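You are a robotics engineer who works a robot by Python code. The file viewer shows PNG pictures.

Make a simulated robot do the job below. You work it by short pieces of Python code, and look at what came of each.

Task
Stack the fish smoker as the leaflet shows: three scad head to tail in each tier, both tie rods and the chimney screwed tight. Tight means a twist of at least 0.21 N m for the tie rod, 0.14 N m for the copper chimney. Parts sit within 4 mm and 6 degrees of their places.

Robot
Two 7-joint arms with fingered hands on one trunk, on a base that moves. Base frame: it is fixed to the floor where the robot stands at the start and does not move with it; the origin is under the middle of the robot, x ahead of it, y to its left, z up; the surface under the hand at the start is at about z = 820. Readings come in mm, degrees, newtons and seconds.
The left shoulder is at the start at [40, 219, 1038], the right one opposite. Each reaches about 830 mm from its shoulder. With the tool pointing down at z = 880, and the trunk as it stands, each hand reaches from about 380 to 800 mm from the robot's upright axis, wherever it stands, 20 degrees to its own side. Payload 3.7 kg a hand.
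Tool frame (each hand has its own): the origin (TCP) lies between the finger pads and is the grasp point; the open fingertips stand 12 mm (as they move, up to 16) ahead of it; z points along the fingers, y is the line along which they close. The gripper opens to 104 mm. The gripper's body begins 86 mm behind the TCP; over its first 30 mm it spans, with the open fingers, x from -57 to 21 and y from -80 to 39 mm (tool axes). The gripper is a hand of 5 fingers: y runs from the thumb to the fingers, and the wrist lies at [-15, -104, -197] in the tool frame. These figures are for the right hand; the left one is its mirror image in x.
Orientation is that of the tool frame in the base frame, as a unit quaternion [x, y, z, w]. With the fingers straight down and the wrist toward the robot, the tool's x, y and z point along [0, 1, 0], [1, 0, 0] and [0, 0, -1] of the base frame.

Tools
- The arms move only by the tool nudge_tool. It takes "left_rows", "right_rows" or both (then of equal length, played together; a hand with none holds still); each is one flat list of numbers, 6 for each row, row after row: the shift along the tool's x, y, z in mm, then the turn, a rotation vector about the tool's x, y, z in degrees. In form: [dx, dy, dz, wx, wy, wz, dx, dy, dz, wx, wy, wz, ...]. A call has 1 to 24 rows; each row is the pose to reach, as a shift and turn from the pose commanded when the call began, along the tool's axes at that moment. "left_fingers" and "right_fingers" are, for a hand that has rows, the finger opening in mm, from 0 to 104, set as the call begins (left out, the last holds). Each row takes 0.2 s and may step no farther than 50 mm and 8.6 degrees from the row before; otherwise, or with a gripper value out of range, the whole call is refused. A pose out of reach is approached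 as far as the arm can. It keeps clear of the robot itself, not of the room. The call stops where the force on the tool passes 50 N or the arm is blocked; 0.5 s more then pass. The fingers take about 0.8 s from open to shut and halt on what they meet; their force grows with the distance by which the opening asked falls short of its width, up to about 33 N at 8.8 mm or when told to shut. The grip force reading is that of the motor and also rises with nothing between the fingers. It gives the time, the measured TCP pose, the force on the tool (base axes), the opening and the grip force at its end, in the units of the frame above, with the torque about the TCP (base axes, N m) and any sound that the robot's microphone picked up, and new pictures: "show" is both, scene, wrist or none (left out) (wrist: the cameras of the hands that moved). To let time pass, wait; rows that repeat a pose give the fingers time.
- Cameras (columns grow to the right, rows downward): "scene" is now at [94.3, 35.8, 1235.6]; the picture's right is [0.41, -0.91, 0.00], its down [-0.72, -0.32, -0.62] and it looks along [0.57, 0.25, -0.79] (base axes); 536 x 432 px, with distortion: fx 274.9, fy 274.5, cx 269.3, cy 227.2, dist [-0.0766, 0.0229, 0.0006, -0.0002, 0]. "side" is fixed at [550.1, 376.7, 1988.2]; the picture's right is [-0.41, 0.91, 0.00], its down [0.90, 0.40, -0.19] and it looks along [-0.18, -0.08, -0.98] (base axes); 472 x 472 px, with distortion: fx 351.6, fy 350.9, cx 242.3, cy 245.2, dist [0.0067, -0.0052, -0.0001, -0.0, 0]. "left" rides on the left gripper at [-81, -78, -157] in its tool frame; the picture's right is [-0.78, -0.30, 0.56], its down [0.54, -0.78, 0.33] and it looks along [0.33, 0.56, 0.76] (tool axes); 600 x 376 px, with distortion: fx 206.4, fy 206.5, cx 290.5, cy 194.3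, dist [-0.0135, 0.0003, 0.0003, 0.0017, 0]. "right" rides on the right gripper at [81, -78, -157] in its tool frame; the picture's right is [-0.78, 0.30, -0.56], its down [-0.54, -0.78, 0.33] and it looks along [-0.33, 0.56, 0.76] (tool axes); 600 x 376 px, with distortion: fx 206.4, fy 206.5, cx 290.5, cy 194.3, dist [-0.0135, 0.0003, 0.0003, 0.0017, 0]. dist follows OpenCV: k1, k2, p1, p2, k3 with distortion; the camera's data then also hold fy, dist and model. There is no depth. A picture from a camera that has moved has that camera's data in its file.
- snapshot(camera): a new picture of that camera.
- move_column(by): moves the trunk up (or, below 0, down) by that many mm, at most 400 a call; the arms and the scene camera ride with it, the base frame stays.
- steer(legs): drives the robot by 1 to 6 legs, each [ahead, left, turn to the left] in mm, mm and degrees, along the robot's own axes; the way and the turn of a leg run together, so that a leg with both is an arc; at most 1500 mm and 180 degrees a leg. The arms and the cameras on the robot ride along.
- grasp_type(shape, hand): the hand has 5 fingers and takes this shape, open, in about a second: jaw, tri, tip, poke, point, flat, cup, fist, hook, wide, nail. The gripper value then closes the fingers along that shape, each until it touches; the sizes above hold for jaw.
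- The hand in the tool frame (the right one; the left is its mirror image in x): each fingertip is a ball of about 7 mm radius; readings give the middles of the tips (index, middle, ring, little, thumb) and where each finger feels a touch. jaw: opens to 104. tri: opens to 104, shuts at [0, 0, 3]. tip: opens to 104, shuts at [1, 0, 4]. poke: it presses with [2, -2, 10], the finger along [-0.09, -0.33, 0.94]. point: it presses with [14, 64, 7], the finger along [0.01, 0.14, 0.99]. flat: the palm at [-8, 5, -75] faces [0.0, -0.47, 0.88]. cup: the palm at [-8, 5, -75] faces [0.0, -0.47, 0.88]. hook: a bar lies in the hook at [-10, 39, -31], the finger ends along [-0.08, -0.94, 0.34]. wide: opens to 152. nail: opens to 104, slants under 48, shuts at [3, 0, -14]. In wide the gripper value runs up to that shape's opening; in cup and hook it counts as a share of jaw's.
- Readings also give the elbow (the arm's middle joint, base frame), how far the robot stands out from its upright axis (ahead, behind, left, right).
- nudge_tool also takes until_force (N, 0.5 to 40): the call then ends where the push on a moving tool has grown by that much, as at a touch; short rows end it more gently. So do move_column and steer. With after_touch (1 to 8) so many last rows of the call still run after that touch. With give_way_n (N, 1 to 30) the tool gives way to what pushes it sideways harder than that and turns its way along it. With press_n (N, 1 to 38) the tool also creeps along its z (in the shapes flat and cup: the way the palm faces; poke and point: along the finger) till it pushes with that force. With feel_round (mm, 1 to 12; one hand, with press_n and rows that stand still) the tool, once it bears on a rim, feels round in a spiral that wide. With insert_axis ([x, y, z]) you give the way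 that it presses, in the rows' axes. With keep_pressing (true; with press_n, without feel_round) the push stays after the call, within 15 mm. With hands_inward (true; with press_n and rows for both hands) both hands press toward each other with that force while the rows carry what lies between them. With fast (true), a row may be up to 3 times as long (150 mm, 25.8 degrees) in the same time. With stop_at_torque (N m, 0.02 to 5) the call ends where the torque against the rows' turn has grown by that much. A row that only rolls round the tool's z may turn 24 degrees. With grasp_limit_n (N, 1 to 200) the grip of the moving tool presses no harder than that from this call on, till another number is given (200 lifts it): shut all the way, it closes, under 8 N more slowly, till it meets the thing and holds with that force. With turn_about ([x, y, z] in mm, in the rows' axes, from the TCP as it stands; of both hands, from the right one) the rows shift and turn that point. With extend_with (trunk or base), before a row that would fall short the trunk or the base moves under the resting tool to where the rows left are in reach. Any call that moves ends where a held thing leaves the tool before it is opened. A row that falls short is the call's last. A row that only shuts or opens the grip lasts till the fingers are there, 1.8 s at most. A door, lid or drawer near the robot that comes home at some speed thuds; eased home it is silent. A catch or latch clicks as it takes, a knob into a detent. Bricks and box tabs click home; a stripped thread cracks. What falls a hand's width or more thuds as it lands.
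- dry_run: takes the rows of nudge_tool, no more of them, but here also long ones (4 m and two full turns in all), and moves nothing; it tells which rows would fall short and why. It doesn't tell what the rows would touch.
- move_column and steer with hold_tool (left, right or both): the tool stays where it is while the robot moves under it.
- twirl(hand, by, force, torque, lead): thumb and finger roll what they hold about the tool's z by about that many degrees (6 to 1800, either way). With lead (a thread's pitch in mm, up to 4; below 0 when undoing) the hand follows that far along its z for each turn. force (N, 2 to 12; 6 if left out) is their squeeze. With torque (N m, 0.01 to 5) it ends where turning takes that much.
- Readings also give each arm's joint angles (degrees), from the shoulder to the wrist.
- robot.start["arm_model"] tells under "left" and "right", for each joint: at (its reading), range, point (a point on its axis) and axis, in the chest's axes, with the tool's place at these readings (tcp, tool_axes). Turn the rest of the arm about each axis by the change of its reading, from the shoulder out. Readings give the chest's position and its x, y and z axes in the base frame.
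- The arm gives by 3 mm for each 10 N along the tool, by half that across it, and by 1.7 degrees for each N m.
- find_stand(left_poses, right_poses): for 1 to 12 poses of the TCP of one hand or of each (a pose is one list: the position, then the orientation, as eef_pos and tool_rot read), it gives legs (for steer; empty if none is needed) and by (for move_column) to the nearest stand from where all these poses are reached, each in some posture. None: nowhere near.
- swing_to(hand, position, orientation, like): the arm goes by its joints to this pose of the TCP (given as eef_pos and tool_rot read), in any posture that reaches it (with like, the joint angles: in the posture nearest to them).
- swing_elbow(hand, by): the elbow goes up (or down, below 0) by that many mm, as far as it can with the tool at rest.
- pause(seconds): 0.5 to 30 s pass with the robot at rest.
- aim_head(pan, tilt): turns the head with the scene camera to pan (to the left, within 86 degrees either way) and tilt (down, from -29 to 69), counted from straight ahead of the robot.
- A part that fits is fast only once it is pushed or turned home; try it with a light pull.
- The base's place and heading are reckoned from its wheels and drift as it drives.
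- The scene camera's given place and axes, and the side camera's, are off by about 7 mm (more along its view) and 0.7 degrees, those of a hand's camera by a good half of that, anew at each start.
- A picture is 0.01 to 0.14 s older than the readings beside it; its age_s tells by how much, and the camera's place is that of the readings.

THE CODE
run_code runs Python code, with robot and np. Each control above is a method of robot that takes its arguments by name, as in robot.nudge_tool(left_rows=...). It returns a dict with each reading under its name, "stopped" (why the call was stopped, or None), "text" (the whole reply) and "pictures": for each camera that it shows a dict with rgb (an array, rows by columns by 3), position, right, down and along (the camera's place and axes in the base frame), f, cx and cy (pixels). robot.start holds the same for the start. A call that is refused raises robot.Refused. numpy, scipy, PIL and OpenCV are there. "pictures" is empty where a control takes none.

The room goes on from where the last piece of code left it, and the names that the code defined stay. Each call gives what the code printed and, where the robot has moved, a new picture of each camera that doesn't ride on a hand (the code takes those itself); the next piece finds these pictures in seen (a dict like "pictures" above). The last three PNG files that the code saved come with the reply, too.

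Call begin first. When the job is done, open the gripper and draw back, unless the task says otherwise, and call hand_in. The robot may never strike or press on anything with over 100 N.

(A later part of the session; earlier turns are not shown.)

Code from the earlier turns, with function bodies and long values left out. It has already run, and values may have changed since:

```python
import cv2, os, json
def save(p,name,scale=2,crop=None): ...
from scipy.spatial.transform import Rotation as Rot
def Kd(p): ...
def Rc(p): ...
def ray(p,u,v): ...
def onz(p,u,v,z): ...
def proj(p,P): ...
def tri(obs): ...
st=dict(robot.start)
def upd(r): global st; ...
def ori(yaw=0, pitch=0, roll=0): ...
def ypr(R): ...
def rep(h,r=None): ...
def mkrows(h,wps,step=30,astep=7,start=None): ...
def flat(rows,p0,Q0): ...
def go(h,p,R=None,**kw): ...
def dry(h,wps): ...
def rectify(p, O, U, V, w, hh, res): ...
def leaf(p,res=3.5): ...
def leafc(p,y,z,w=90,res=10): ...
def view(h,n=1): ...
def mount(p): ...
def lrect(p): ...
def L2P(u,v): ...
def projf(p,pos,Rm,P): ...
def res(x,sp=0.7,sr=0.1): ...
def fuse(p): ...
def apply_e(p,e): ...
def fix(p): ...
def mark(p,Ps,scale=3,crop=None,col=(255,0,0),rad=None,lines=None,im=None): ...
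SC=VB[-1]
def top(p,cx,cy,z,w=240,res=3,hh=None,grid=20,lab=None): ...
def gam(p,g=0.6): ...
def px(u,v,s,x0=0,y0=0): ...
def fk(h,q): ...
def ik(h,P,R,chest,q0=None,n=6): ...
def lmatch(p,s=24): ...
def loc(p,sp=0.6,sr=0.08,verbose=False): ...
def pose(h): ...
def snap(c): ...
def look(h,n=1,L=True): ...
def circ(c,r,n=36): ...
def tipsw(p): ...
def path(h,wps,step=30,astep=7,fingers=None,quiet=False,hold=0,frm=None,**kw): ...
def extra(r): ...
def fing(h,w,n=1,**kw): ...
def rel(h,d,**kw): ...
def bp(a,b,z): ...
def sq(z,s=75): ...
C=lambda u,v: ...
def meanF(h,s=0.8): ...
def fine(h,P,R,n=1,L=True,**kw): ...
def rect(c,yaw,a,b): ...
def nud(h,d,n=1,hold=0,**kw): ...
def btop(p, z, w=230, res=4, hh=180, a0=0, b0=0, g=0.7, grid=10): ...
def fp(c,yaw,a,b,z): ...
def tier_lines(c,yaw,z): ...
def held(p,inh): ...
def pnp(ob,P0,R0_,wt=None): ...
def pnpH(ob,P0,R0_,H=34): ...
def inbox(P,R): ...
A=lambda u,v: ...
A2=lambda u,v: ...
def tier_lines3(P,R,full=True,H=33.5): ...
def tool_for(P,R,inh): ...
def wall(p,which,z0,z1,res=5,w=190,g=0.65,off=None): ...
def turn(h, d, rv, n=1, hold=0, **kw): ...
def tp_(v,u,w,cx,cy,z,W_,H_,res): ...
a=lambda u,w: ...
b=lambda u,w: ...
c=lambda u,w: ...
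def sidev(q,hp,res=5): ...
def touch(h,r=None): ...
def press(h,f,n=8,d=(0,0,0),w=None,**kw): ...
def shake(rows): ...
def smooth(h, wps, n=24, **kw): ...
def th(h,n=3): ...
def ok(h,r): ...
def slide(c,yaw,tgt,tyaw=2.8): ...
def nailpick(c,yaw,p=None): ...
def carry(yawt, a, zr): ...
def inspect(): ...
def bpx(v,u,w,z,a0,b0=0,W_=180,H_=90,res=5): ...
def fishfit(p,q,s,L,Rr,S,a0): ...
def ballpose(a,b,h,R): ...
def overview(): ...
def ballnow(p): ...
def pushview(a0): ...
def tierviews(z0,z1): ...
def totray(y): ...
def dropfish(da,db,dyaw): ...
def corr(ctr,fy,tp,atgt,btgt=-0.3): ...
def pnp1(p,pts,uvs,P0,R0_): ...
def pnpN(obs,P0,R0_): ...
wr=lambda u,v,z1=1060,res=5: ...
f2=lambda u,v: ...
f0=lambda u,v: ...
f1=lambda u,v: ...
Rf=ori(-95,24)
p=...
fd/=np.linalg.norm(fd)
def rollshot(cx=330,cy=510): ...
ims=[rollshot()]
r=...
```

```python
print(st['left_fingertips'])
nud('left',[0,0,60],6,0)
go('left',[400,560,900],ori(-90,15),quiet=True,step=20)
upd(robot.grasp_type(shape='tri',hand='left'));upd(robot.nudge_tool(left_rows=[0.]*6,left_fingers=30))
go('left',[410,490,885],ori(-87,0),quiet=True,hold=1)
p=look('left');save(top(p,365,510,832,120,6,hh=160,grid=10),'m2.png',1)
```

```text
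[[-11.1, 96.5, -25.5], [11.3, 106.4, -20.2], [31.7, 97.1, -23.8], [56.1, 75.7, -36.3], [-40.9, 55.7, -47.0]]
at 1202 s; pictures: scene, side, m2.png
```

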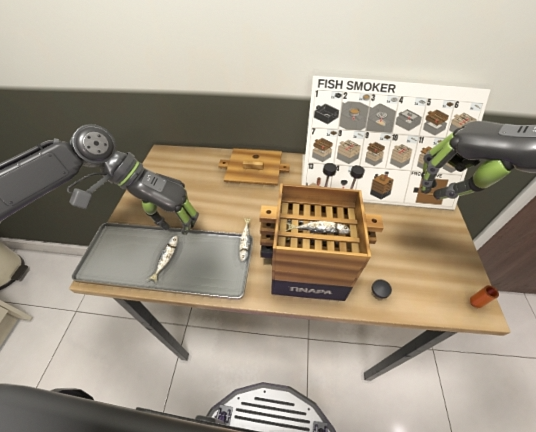

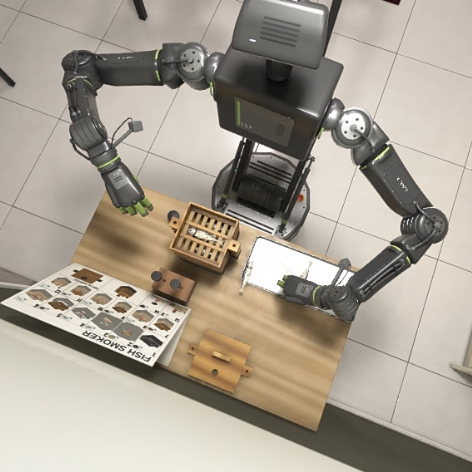

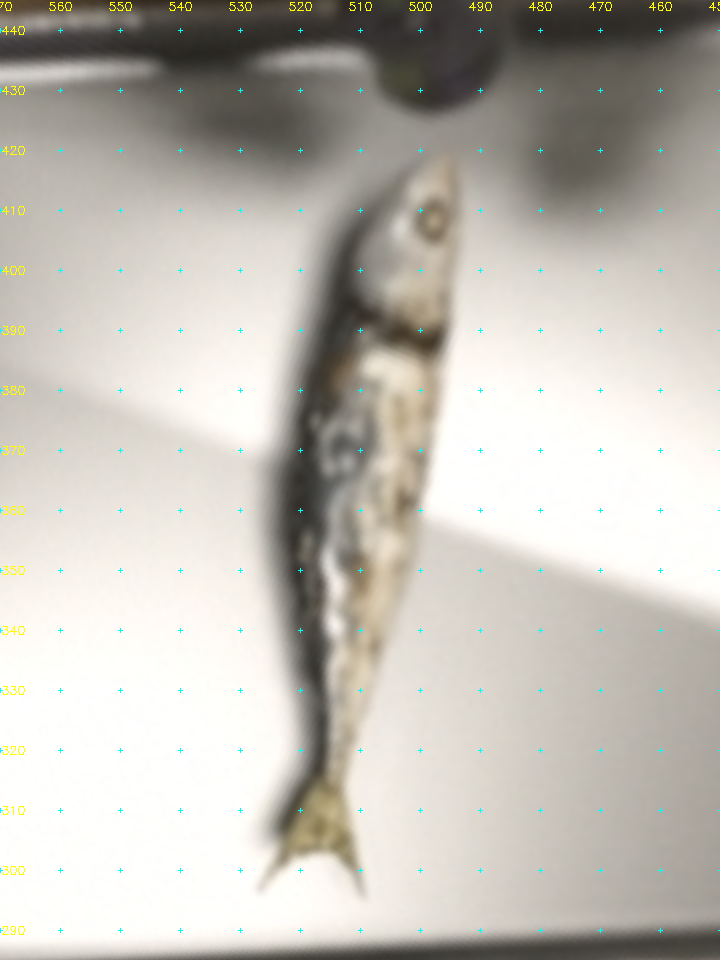

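```python
def thumbroll(c,head,pathpts,fl=824.0,pitch=25):
    R=ori(head-90,pitch);n_=np.array([-np.sin(np.radians(head)),np.cos(np.radians(head)),0])
    upd(robot.nudge_tool(left_rows=[0.]*12,left_fingers=60));tb=np.array(look('left')['tips'][4])
    P=lambda y,h:np.array([c[0],c[1],fl+h])+n_*y-R.apply(tb)
    y0,h0=pathpts[0]
    go('left',P(y0+6,h0+25),R,quiet=True,hold=1,step=15)
    p=fine('left',P(y0+5,h0),R,step=8);print(tipsw(p)[4])
    ims=[]
    def shot():
        p=look('left');u,v=proj(p,np.array([c[0]-25,c[1]-5,833.]))[0].astype(int)
        ims.append(cv2.resize(np.asarray(p['rgb'])[v-60:v+60,u-70:u+70],None,fx=3.5,fy=3.5,interpolation=cv2.INTER_CUBIC));print(tipsw(p)[4],st['left_wrist_force']);return p
    p=shot()
    for y,h in pathpts:
        go('left',P(y,h),R,frm=p,quiet=True,step=2,hold=1);p=shot()
    while len(ims)%3: ims.append(ims[-1]*0)
    save(np.vstack([np.hstack(ims[i:i+3]) for i in range(0,len(ims),3)]),'m1.png',1)
    nud('left',[0,0,30],3,0)
    go('left',[c[0]+42,c[1]-25,885],ori(-87,0),quiet=True,hold=1)
    p=look('left');save(top(p,c[0],c[1]-15,830,120,6,hh=160,grid=10),'m2.png',1);return p
p=thumbroll((368,511),-10,[(17,19),(11,23),(5,25.5),(-4,25.5),(-13,23.5)])
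```

```text
at [366.6 500.5 861.9] [-100.1   25.    -0.3]
[371.9 533.  843.2]
[372.1 533.1 843.2] [-0.4, 0.0, -0.6]
[370.9 527.6 842.7] [0.9, -0.2, 0.3]
[369.9 521.4 848. ] [-0.1, 0.6, -0.1]
[369.4 516.3 849.5] [-0.2, 1.1, 0.8]
[367.2 506.8 849.7] [-0.4, 0.3, 0.4]
   > left_touch: [-, -, -, -, [-1.3, -37.5, 10.7]]
[365.5 498.8 847. ] [0.0, -0.2, -0.1]
at 1220 s; pictures: scene, side, m1.png, m2.png
```

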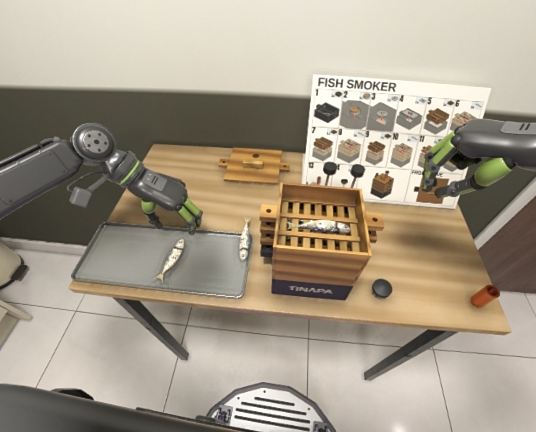

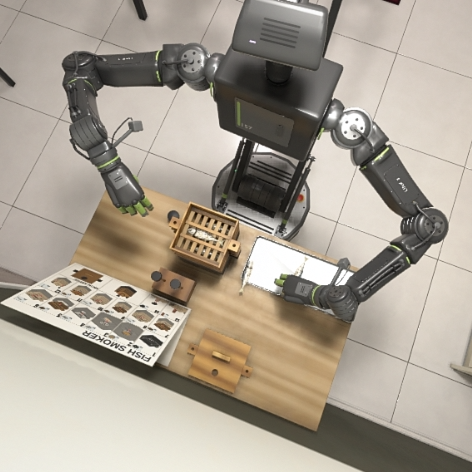

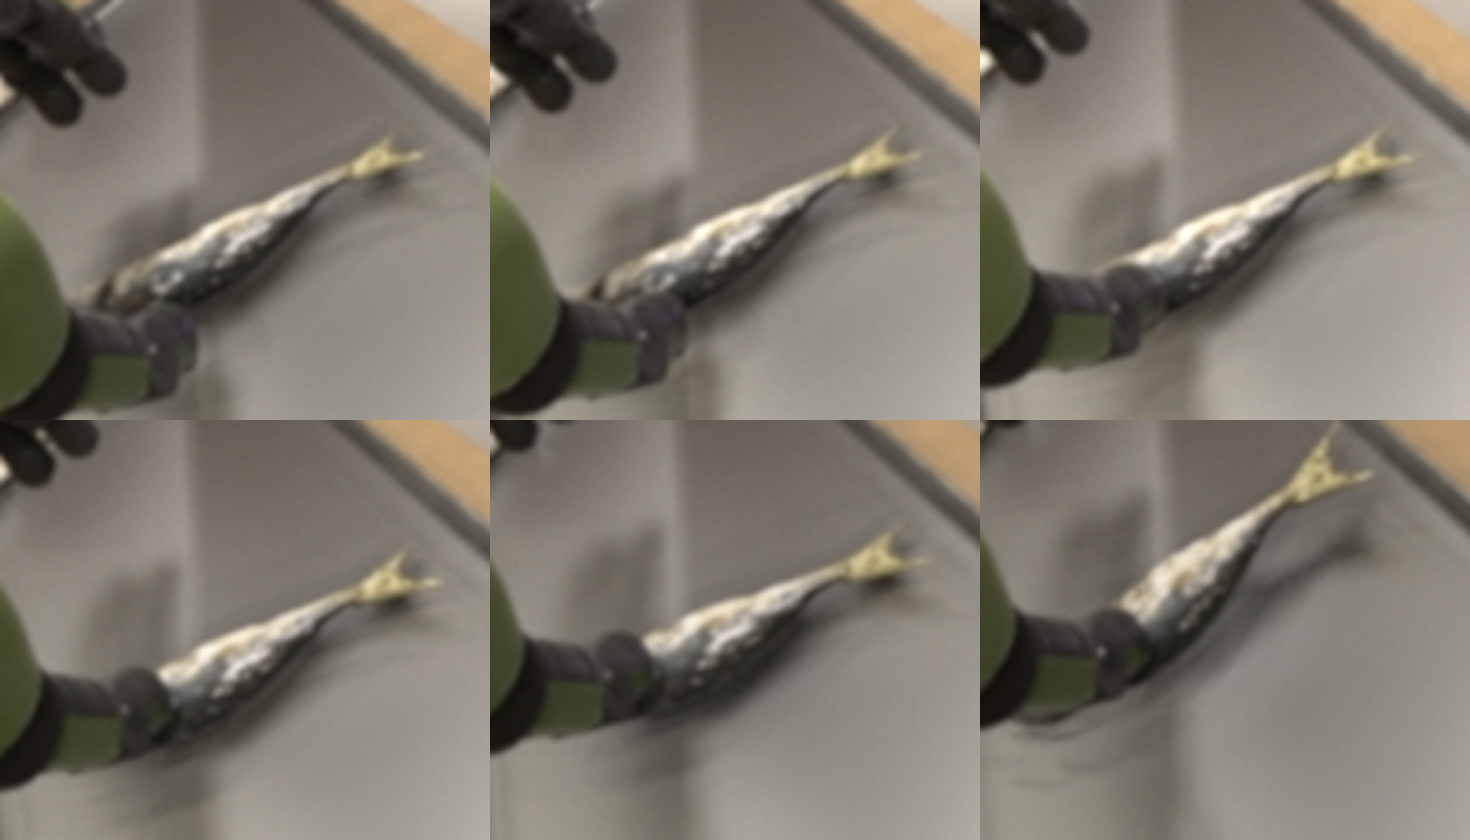

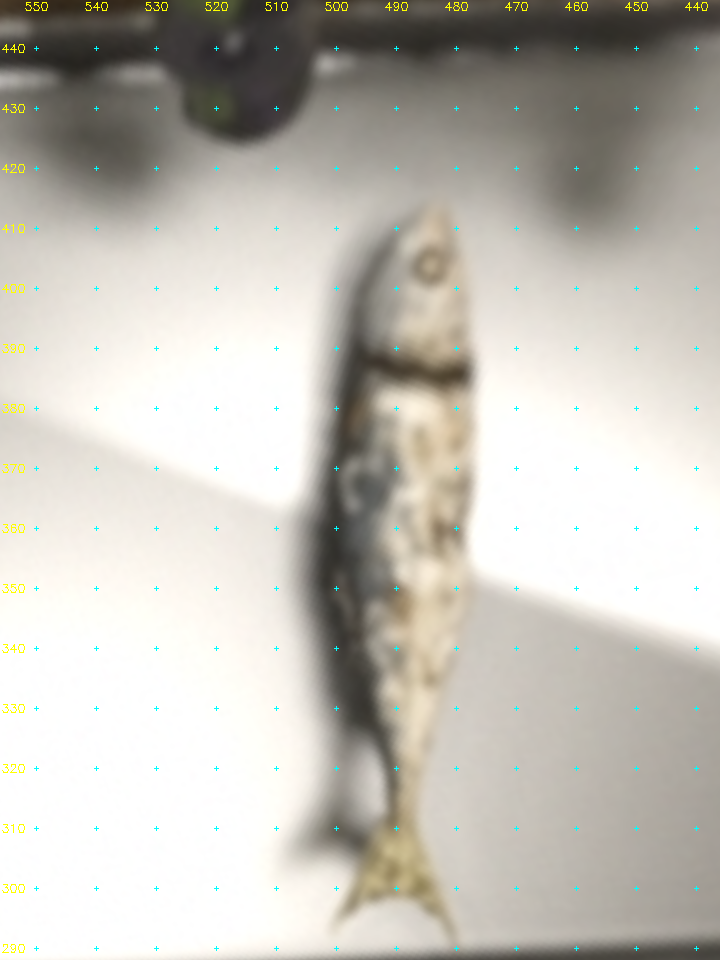

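```python
def scoop_start(c,head,pitch=20):
    global SC
    R=ori(head-90,pitch);n_=np.array([-np.sin(np.radians(head)),np.cos(np.radians(head)),0])
    upd(robot.nudge_tool(left_rows=[0.]*12,left_fingers=60));tb=np.array(look('left')['tips'][4])
    P=lambda y,z:np.array([c[0],c[1],z])+n_*y-R.apply(tb)
    go('left',P(28,860),R,quiet=True,hold=1,step=15)
    p=fine('left',P(27,839),R,step=8)
    r=nud('left',[0,0,-10],8,0,until_force=1.5);upd(robot.pause(seconds=0.5));p=look('left');zt=tipsw(p)[4][2];print('touch',tipsw(p)[4],r.get('left_touch'),st['left_wrist_force'])
    SC=dict(c=c,R=R,n=n_,P=P,fl=zt-7.2,ims=[]);return p
def scoop(pts):
    c=SC['c'];ims=[];p=look('left')
    for y,h in pts:
        go('left',SC['P'](y,SC['fl']+h),SC['R'],frm=p,quiet=True,step=2,hold=1);p=look('left')
        t=tipsw(p)[4];u,v=proj(p,t+[-22,-10,-8])[0].astype(int)
        ims.append(cv2.resize(np.asarray(p['rgb'])[v-50:v+50,u-65:u+65],None,fx=3.6,fy=3.6,interpolation=cv2.INTER_CUBIC));print(round((t[:2]-np.array(c))@SC['n'][:2],1),round(t[2]-SC['fl'],1),st['left_wrist_force'])
    while len(ims)%3: ims.append(ims[-1]*0)
    save(np.vstack([np.hstack(ims[i:i+3]) for i in range(0,len(ims),3)]),'m1.png',1);return p
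p=scoop_start((364,490.7),-2)
p=scoop([(22,8),(18,9.5),(14,13),(9,17),(3,20.5),(-4,23.5)])
```

```text
at [364.2 482.9 854.6] [-92.1  19.9  -0.1]
   > stopped in row 7 (left hand): the force on the tool changed by as much as was asked; the commanded pose now lies on the row's line, as far along as the tool got
touch [365.3 517.7 833.5] [None, None, None, None, [-3.8, -43.1, 12.1]] [0.1, -0.7, 0.8]
20.8 8.4 [-0.4, -0.2, -0.2]
17.8 11.3 [-0.5, -0.6, 0.4]
13.9 14.1 [0.5, 0.1, -0.2]
8.8 18.1 [-0.2, -0.1, -0.2]
2.1 21.4 [0.6, 0.6, -0.4]
-4.2 24.7 [-0.2, 0.0, -0.4]
at 1237 s; pictures: scene, side, m1.png
```

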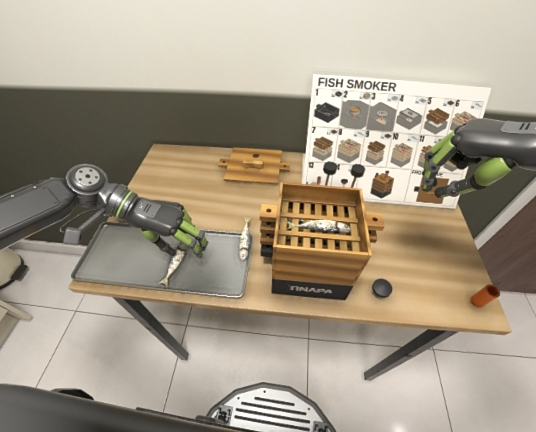

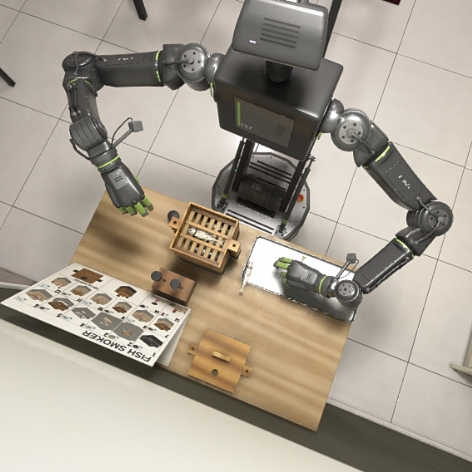

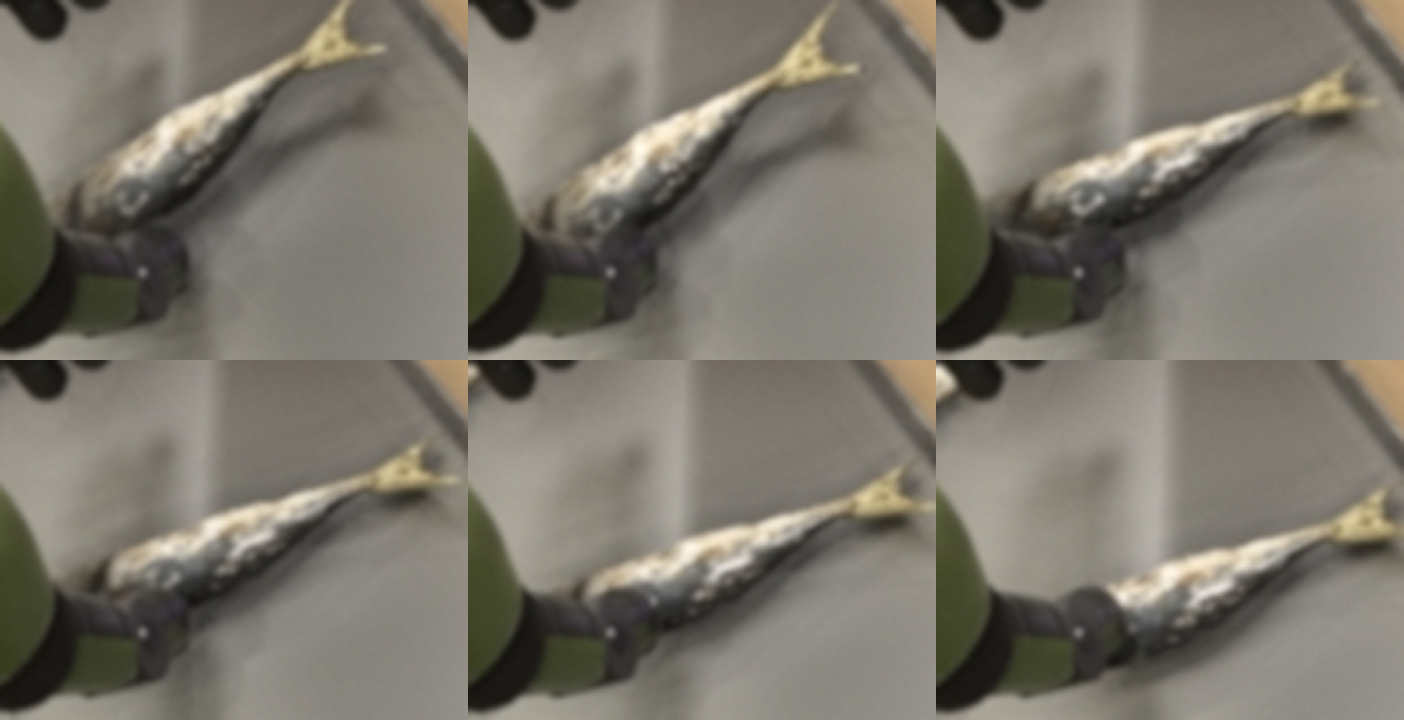

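```python
nud('left',[0,0,30],3,0)
def twoviews(c):
    go('left',[c[0]+42,c[1]-20,885],ori(-87,0),quiet=True,hold=1)
    p=look('left');im1=top(p,c[0],c[1],832,100,6,hh=160,grid=10)
    go('left',[c[0]+75,c[1]-25,868],ori(-87,42),quiet=True,hold=1,step=15)
    pb=look('left');print(pb['position'])
    save(im1,'m2.png',1);save(pb,'m1.png',4,crop=(280,90,600,330));return p,pb
p,pb=twoviews((364,480))
```

```text
[346.4 615.2 932.8]
at 1242 s; pictures: scene, side, m2.png, m1.png
```

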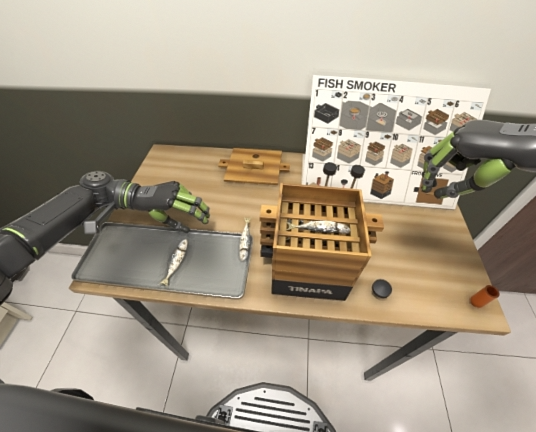

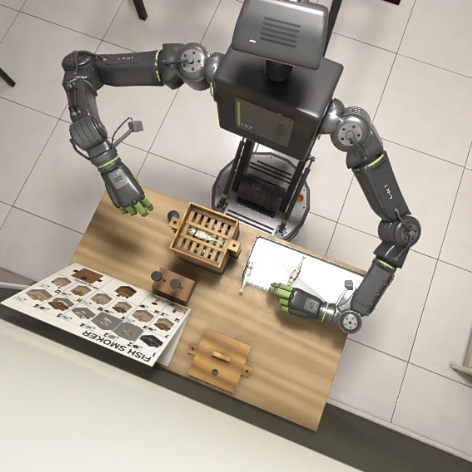

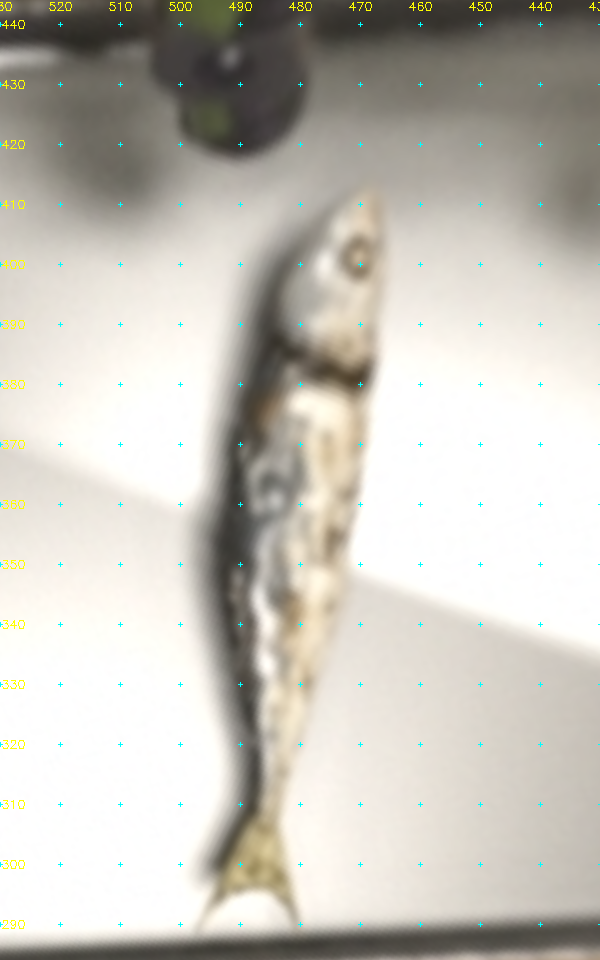

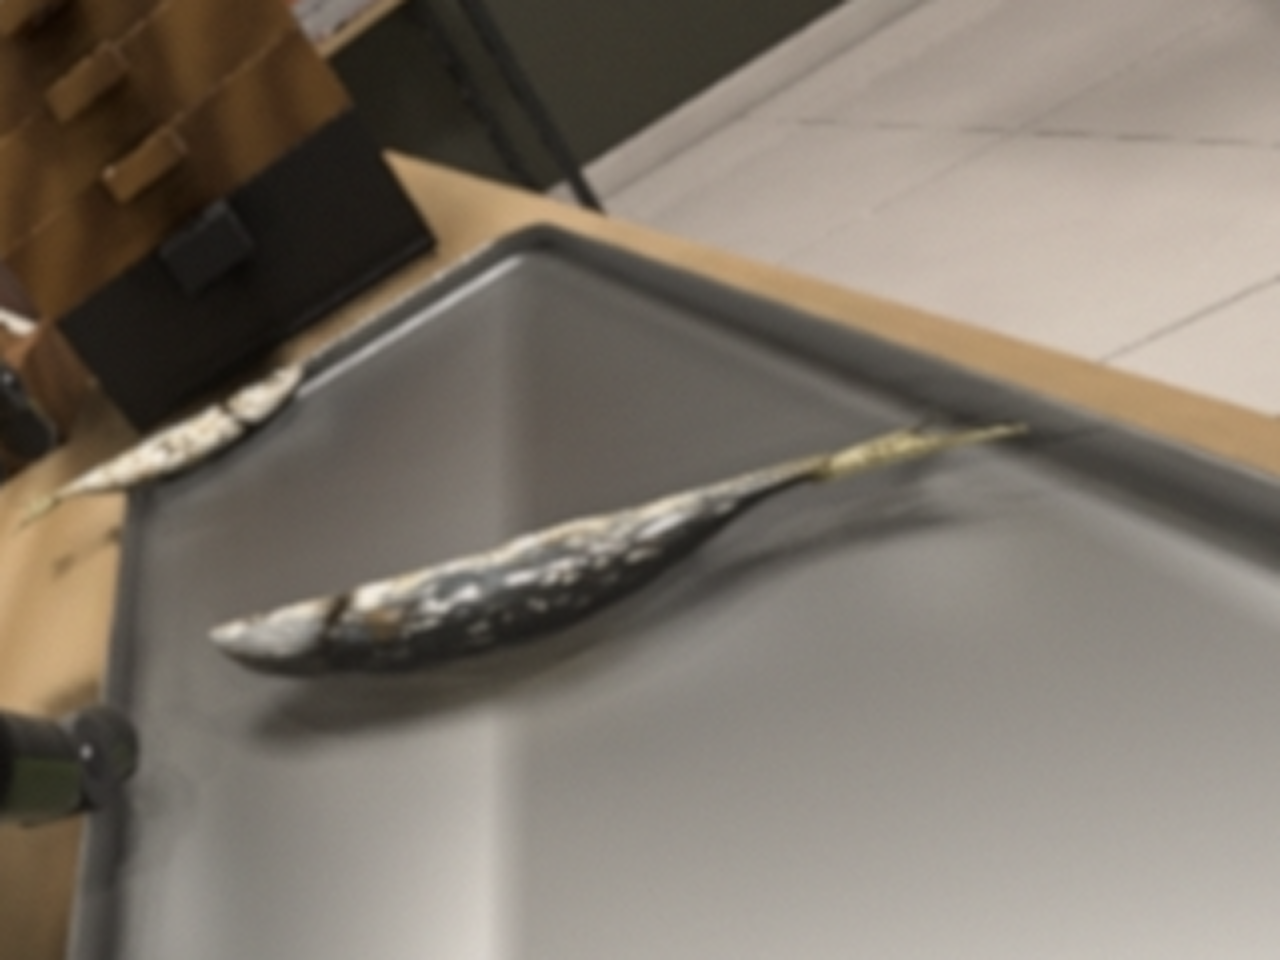

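```python
r=dry('left',[([362,482,880],ori(-98,27)),([362,482,843],ori(-98,27)),([370,520,846],ori(-90,-10)),([372,560,862],ori(-90,-58))])
r=dry('left',[([362,482,880],ori(-98,27)),([362,482,843],ori(-98,27)),([370,520,846],ori(-110,-10)),([372,560,862],ori(-120,-58))])
print({k:(v['range'] if isinstance(v,dict) else v) for k,v in enumerate(robot.start['arm_model']['left']['joints'])} if 'joints' in robot.start['arm_model']['left'] else robot.start['arm_model']['left'])
```

```text
every row is in reach
left fingertips at the last pose, as now bent (base frame): [[363.0, 537.0, 829.0], [380.0, 537.0, 829.0], [396.0, 510.0, 899.0], [407.0, 505.0, 903.0], [371.0, 576.0, 894.0]]
every row is in reach
left fingertips at the last pose, as now bent (base frame): [[356.0, 544.0, 829.0], [371.0, 535.0, 829.0], [371.0, 503.0, 898.0], [378.0, 494.0, 902.0], [382.0, 573.0, 894.0]]
{'at': [-4.66, 93.25, 57.07, 97.46, 94.49, -104.89, 10.43], 'range': [[-66.0, 170.0], [-23.0, 147.0], [-147.0, 147.0], [2.0, 144.0], [-164.0, 164.0], [-115.0, 115.0], [-172.0, 172.0]], 'point': [[39.3, 148.3, 1.0], [39.3, 216.8, 1.1], [39.7, 311.8, 6.7], [52.9, 532.4, 35.6], [111.1, 535.4, 111.6], [231.3, 499.8, 266.3], [264.5, 500.0, 222.4]], 'axis': [[0.0, -1.0, -0.0023], [0.9968, 0.0002, -0.0805], [-0.0046, -0.9983, -0.0587], [0.7929, 0.0322, -0.6085], [-0.6036, 0.1785, -0.777], [-0.1454, -0.9829, -0.1129], [-0.6024, -0.0026, 0.7982]], 'slides': [False, False, False, False, False, False, False], 'tcp': [335.9, 485.5, 69.1], 'tool_axes': [[0.0008, 1.0, 0.0039], [1.0, -0.0008, 0.0008], [0.0008, 0.0039, -1.0]]}
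at 1242 s; pictures: scene, side
```

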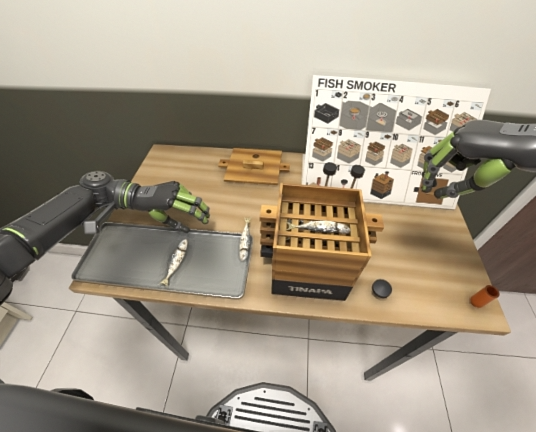

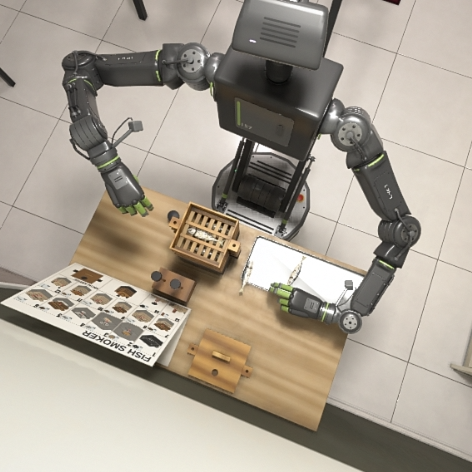

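```python
def slantpinch(c,head,pitch=27,y0=19.5,w=20):
    R=ori(head-90,pitch);n_=np.array([-np.sin(np.radians(head)),np.cos(np.radians(head)),0])
    upd(robot.nudge_tool(left_rows=[0.]*12,left_fingers=w));tb=np.array(look('left')['tips'][4])
    P=lambda y,z:np.array([c[0],c[1],z])+n_*y-R.apply(tb)
    go('left',P(y0,862),R,quiet=True,hold=1,step=15)
    p=fine('left',P(y0,846),R,step=8)
    r=go('left',P(y0,830),R,frm=p,step=1.5,until_force=1.5,quiet=True);upd(robot.pause(seconds=0.5));p=look('left');print('touch',tipsw(p)[[0,1,4]],r.get('left_touch'),st['left_wrist_force'])
    ims=[crop_(p)]
    r=upd(robot.nudge_tool(left_rows=[0.]*18,left_fingers=0,grasp_limit_n=4));print(st['left_gripper_width'],r.get('left_touch'))
    p=look('left');ims.append(crop_(p));save(np.hstack(ims),'m1.png',1);return p
def crop_(p): return cv2.resize(np.asarray(p['rgb'])[130:280,240:420],None,fx=4.5,fy=4.5,interpolation=cv2.INTER_CUBIC)
p=slantpinch((362,482),-8)
```

```text
at [362.9 486.8 856.5] [-97.8  26.9   0. ]
left t 1250.5 pos [363.  486.9 844.9] ypr [-97.9  26.8  -0. ] F [-0.9, 0.0, 0.4] T [-0.02, 0.0, 0.0] w 20.7 gf 0.0 stop stopped in row 10 (left hand): the force on the tool changed by as much as was asked; the commanded pose now lies on the row's line, as far along as the tool got
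   > left_touch: [-, -, -, -, [-4.5, -20.6, 11.7]]
   > stopped in row 10 (left hand): the force on the tool changed by as much as was asked; the commanded pose now lies on the row's line, as far along as the tool got
touch [[354.  472.5 848.9]
 [370.4 470.2 848.8]
 [365.5 501.6 834.4]] [None, None, None, None, [-4.5, -20.6, 11.7]] [0.4, -0.1, 0.7]
6.4 [[-8.3, 4.0, 7.1], [8.6, 8.3, 12.2], None, None, [0.1, -5.6, 6.5]]
at 1254 s; pictures: scene, side, m1.png
```

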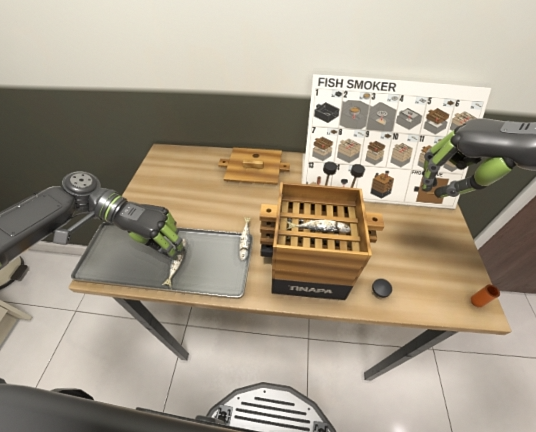

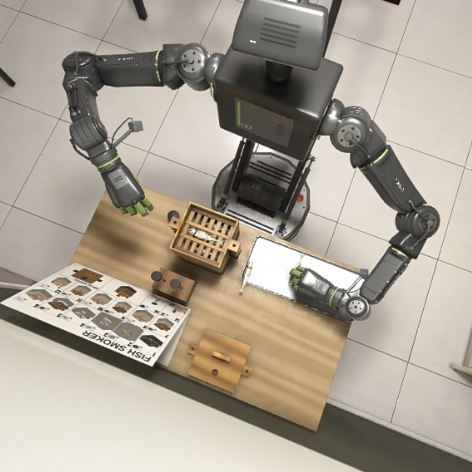

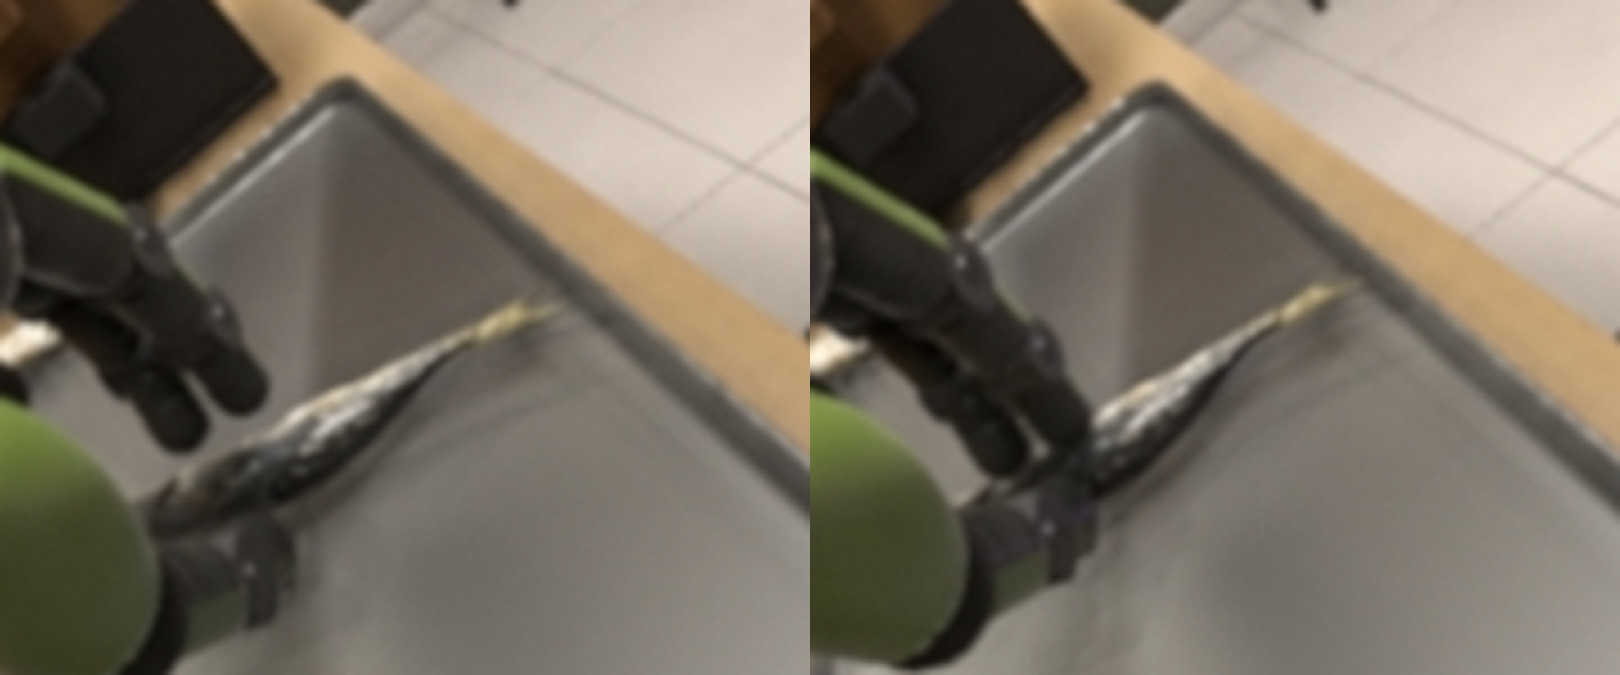

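```python
ax=Rot.from_euler('z',-98,degrees=True).apply([0,1,0]);fd=Rot.from_euler('z',-98,degrees=True).apply([1,0,0])
ims=[]
for dz,dp in [(1.5,12),(1.5,12),(1,12)]:
    r=turn('left',fd*4+[2,0,dz],ax*dp,3,1);print(pose('left')[0],ypr(pose('left')[1]),st['left_gripper_width'],st['left_wrist_force'],r.get('left_touch'))
    ims.append(crop_(look('left')))
    if r.get('left_touch') is None: break
save(np.hstack(ims),'m1.png',0.8)
```

```text
[364.2 483.8 847.6] [-98.4  15.1   0.2] 6.3 [-0.3, -0.7, 5.1] [[-8.9, 4.6, 7.1], [4.5, 7.4, 11.3], None, None, [-0.1, -5.7, 6.1]]
[366.5 478.9 849.7] [-98.3   3.   -0.1] 6.5 [0.3, -0.1, 3.7] [[-9.3, 3.9, 7.6], [4.0, 7.1, 10.9], None, None, [0.0, -5.5, 5.8]]
[367.9 475.  849.5] [-98.4  -8.6   0.2] 6.7 [-0.6, -0.5, 4.6] [[-9.1, 4.6, 8.1], [3.4, 6.9, 10.5], None, None, [0.1, -6.3, 5.4]]
at 1258 s; pictures: scene, side, m1.png
```

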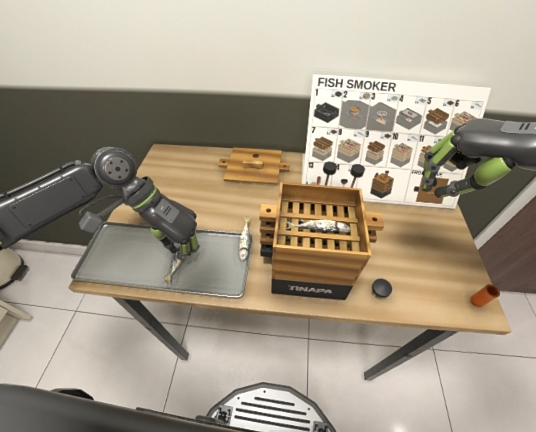

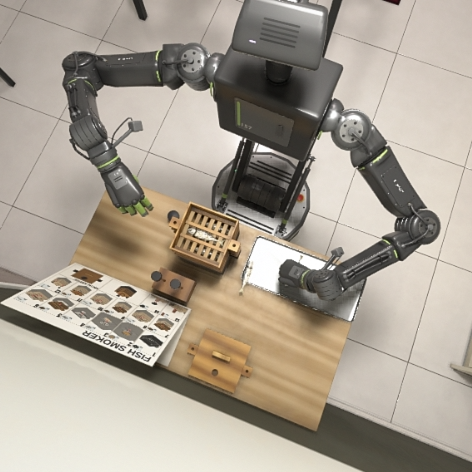

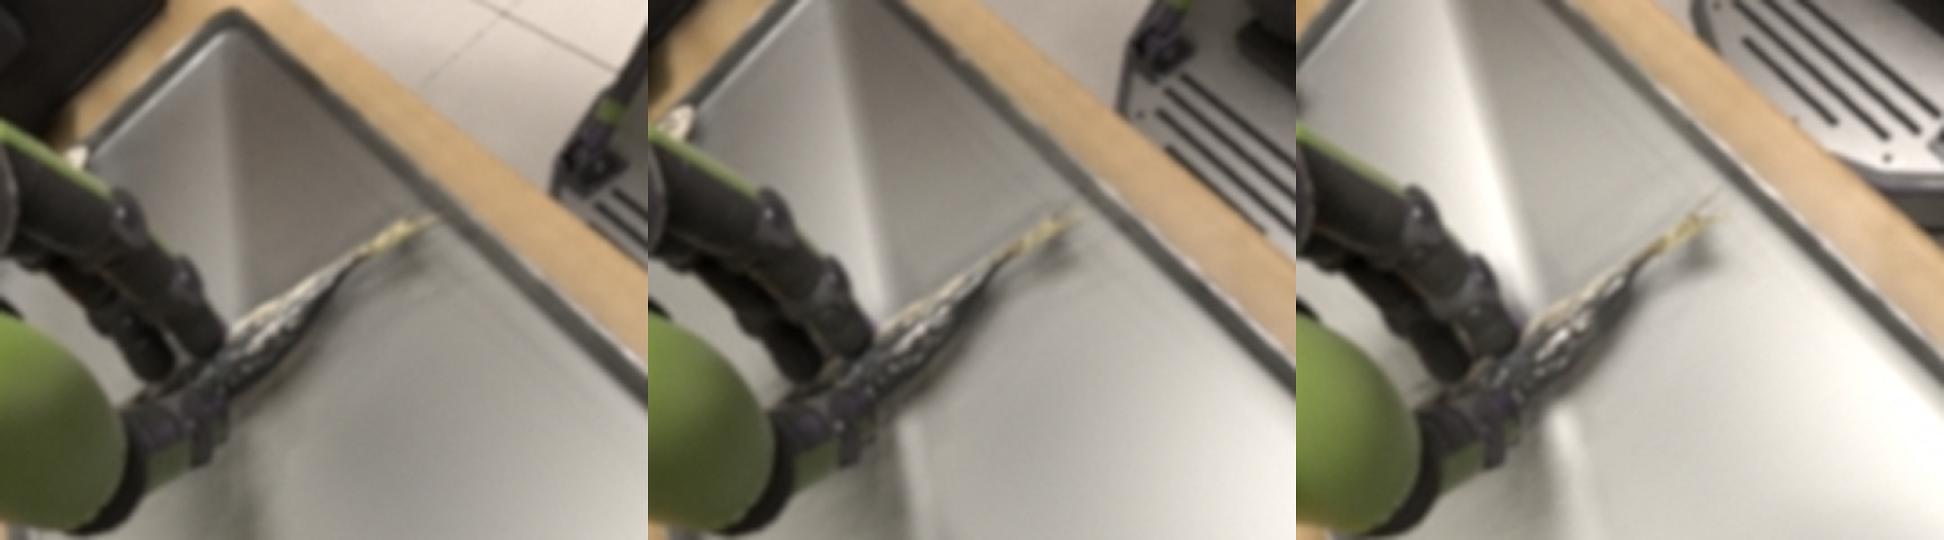

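```python
ims=[]
for dz,dp in [(1.0,12),(0.8,12),(3,12),(5,12)]:
    r=turn('left',fd*-4+[1,0,dz],ax*dp,4,1);print(pose('left')[0],ypr(pose('left')[1]),st['left_gripper_width'],st['left_wrist_force'],r.get('left_touch'))
    ims.append(crop_(look('left')))
    if r.get('left_touch') is None or st['left_wrist_force'][2]>9: break
save(np.hstack(ims),'m1.png',0.6)
s=snap('scene');save(s,'m2.png',6,crop=(120,200,260,310))
```

```text
> stopped in row 5 (left hand): the held thing left the tool; the commanded pose is now the measured one
[369.8 479.9 849.7] [-98.1 -20.7   0. ] 0.0 [0.2, -0.6, 0.1] None
at 1261 s; pictures: scene, side, m1.png, m2.png
```

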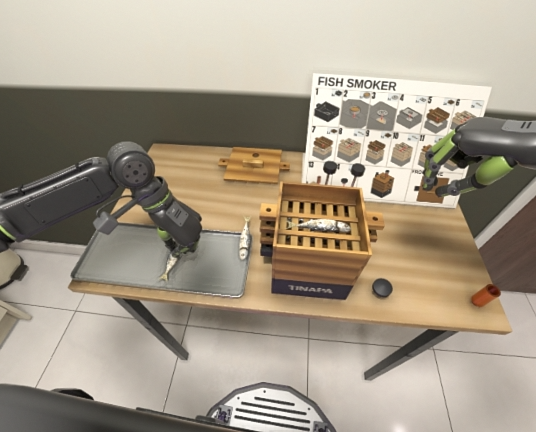

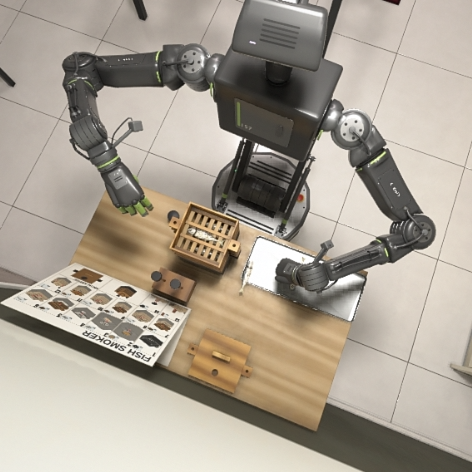

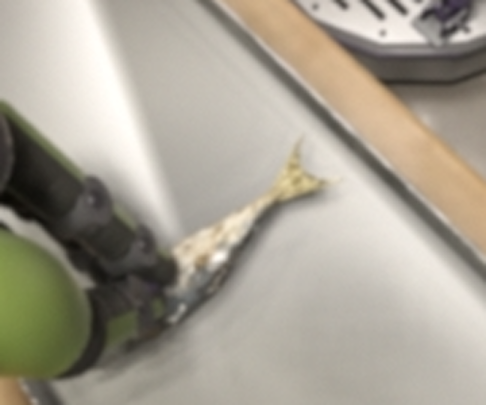

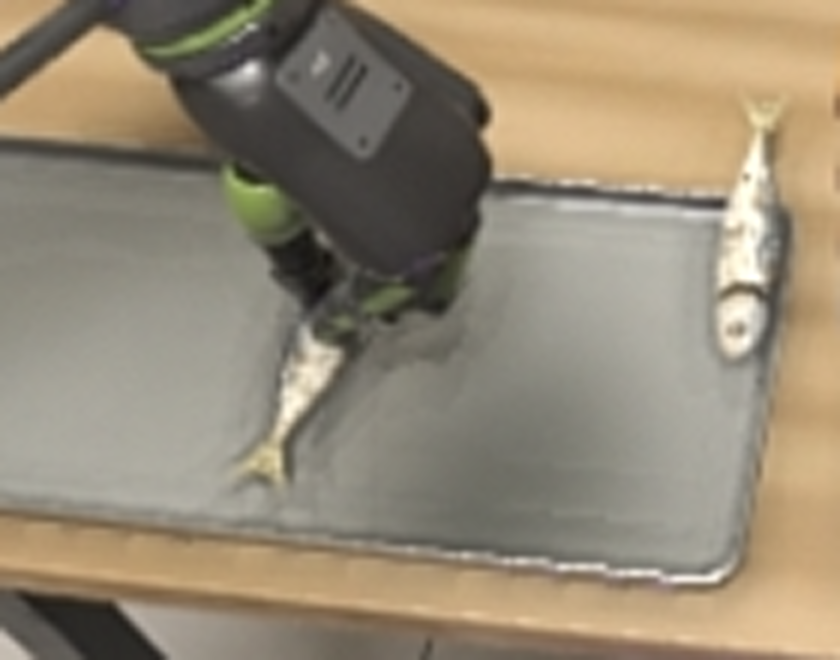

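```python
nud('left',[0,0,30],3,0)
upd(robot.nudge_tool(left_rows=[0.]*6,left_fingers=22))
def topview(c):
    go('left',[c[0]+42,c[1]-20,885],ori(-87,0),quiet=True,hold=1)
    p=look('left');save(top(p,c[0],c[1],832,100,6,hh=160,grid=10),'m2.png',1);return p
p=topview((368,485))
```

```text
at 1267 s; pictures: scene, side, m2.png
```

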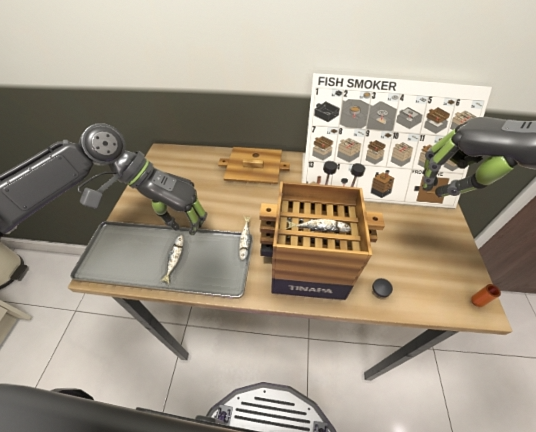

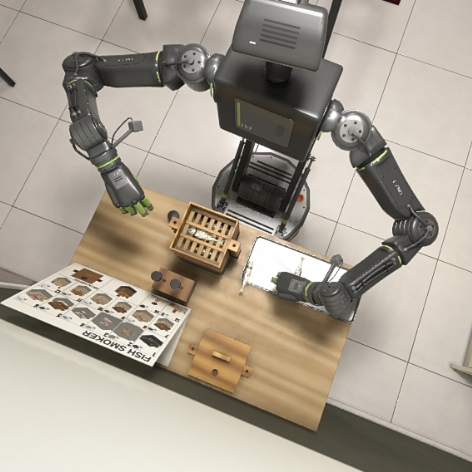

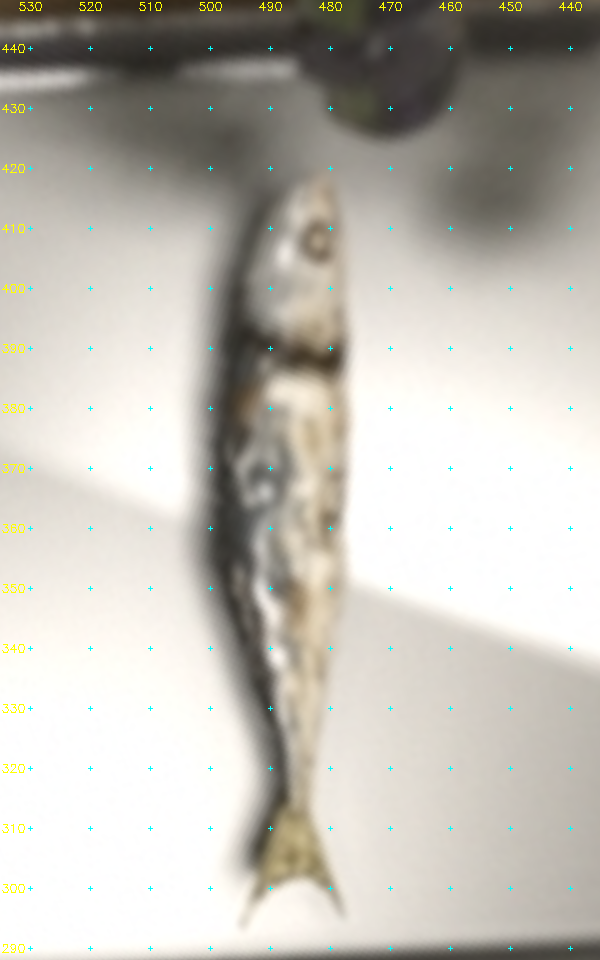

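```python
p=slantpinch((366,489.3),-2,pitch=19,y0=18.5,w=21)
ax=Rot.from_euler('z',-92,degrees=True).apply([0,1,0]);fd=Rot.from_euler('z',-92,degrees=True).apply([1,0,0])
ims=[crop_(p)]
for dz,dp in [(2,10),(2,10),(1,10)]:
    r=turn('left',fd*6+[0.5,0,dz],ax*dp,3,1);print(pose('left')[0],ypr(pose('left')[1]),st['left_gripper_width'],st['left_wrist_force'],r.get('left_touch'))
    ims.append(crop_(look('left')))
    if r.get('left_touch') is None: break
save(np.hstack(ims),'m1.png',0.6)
```

```text
at [366.5 491.7 856.2] [-92.2  19.1  -0.4]
left t 1274.8 pos [365.7 492.4 842.5] ypr [-92.2  19.1   0. ] F [-0.5, 0.8, -0.2] T [0.0, -0.02, 0.02] w 21.9 gf 0.0 stop stopped in row 12 (left hand): the force on the tool changed by as much as was asked; the commanded pose now lies on the row's line, as far along as the tool got
   > left_touch: [-, -, -, -, [-3.6, -20.8, 11.8]]
   > stopped in row 12 (left hand): the force on the tool changed by as much as was asked; the commanded pose now lies on the row's line, as far along as the tool got
touch [[355.9 476.2 844.2]
 [374.6 474.2 843.5]
 [366.5 508.  833. ]] [None, None, None, None, [-3.6, -20.8, 11.8]] [0.7, -1.4, 0.8]
10.2 [[-8.0, 6.5, 8.2], [6.1, 10.1, 10.3], None, None, [0.0, -7.8, 6.1]]
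[366.5 486.8 844.5] [-91.7   9.4   0. ] 10.0 [0.3, -0.4, 1.9] [[-7.4, 6.1, 9.0], [5.3, 10.1, 11.0], None, None, [-0.1, -9.3, 5.8]]
[366.1 480.5 846.5] [-91.9  -1.    0.2] 10.1 [-0.4, 0.4, 2.0] [[-9.0, 5.7, 8.1], [7.4, 8.2, 10.4], None, None, [-1.4, -8.7, 5.6]]
[367.9 474.5 847.2] [-91.9 -10.8   0.2] 8.4 [-0.5, 0.7, 3.3] [[-9.1, 5.1, 8.0], [7.0, 7.9, 11.2], None, None, [-0.2, -8.4, 5.5]]
at 1282 s; pictures: scene, side, m1.png
```

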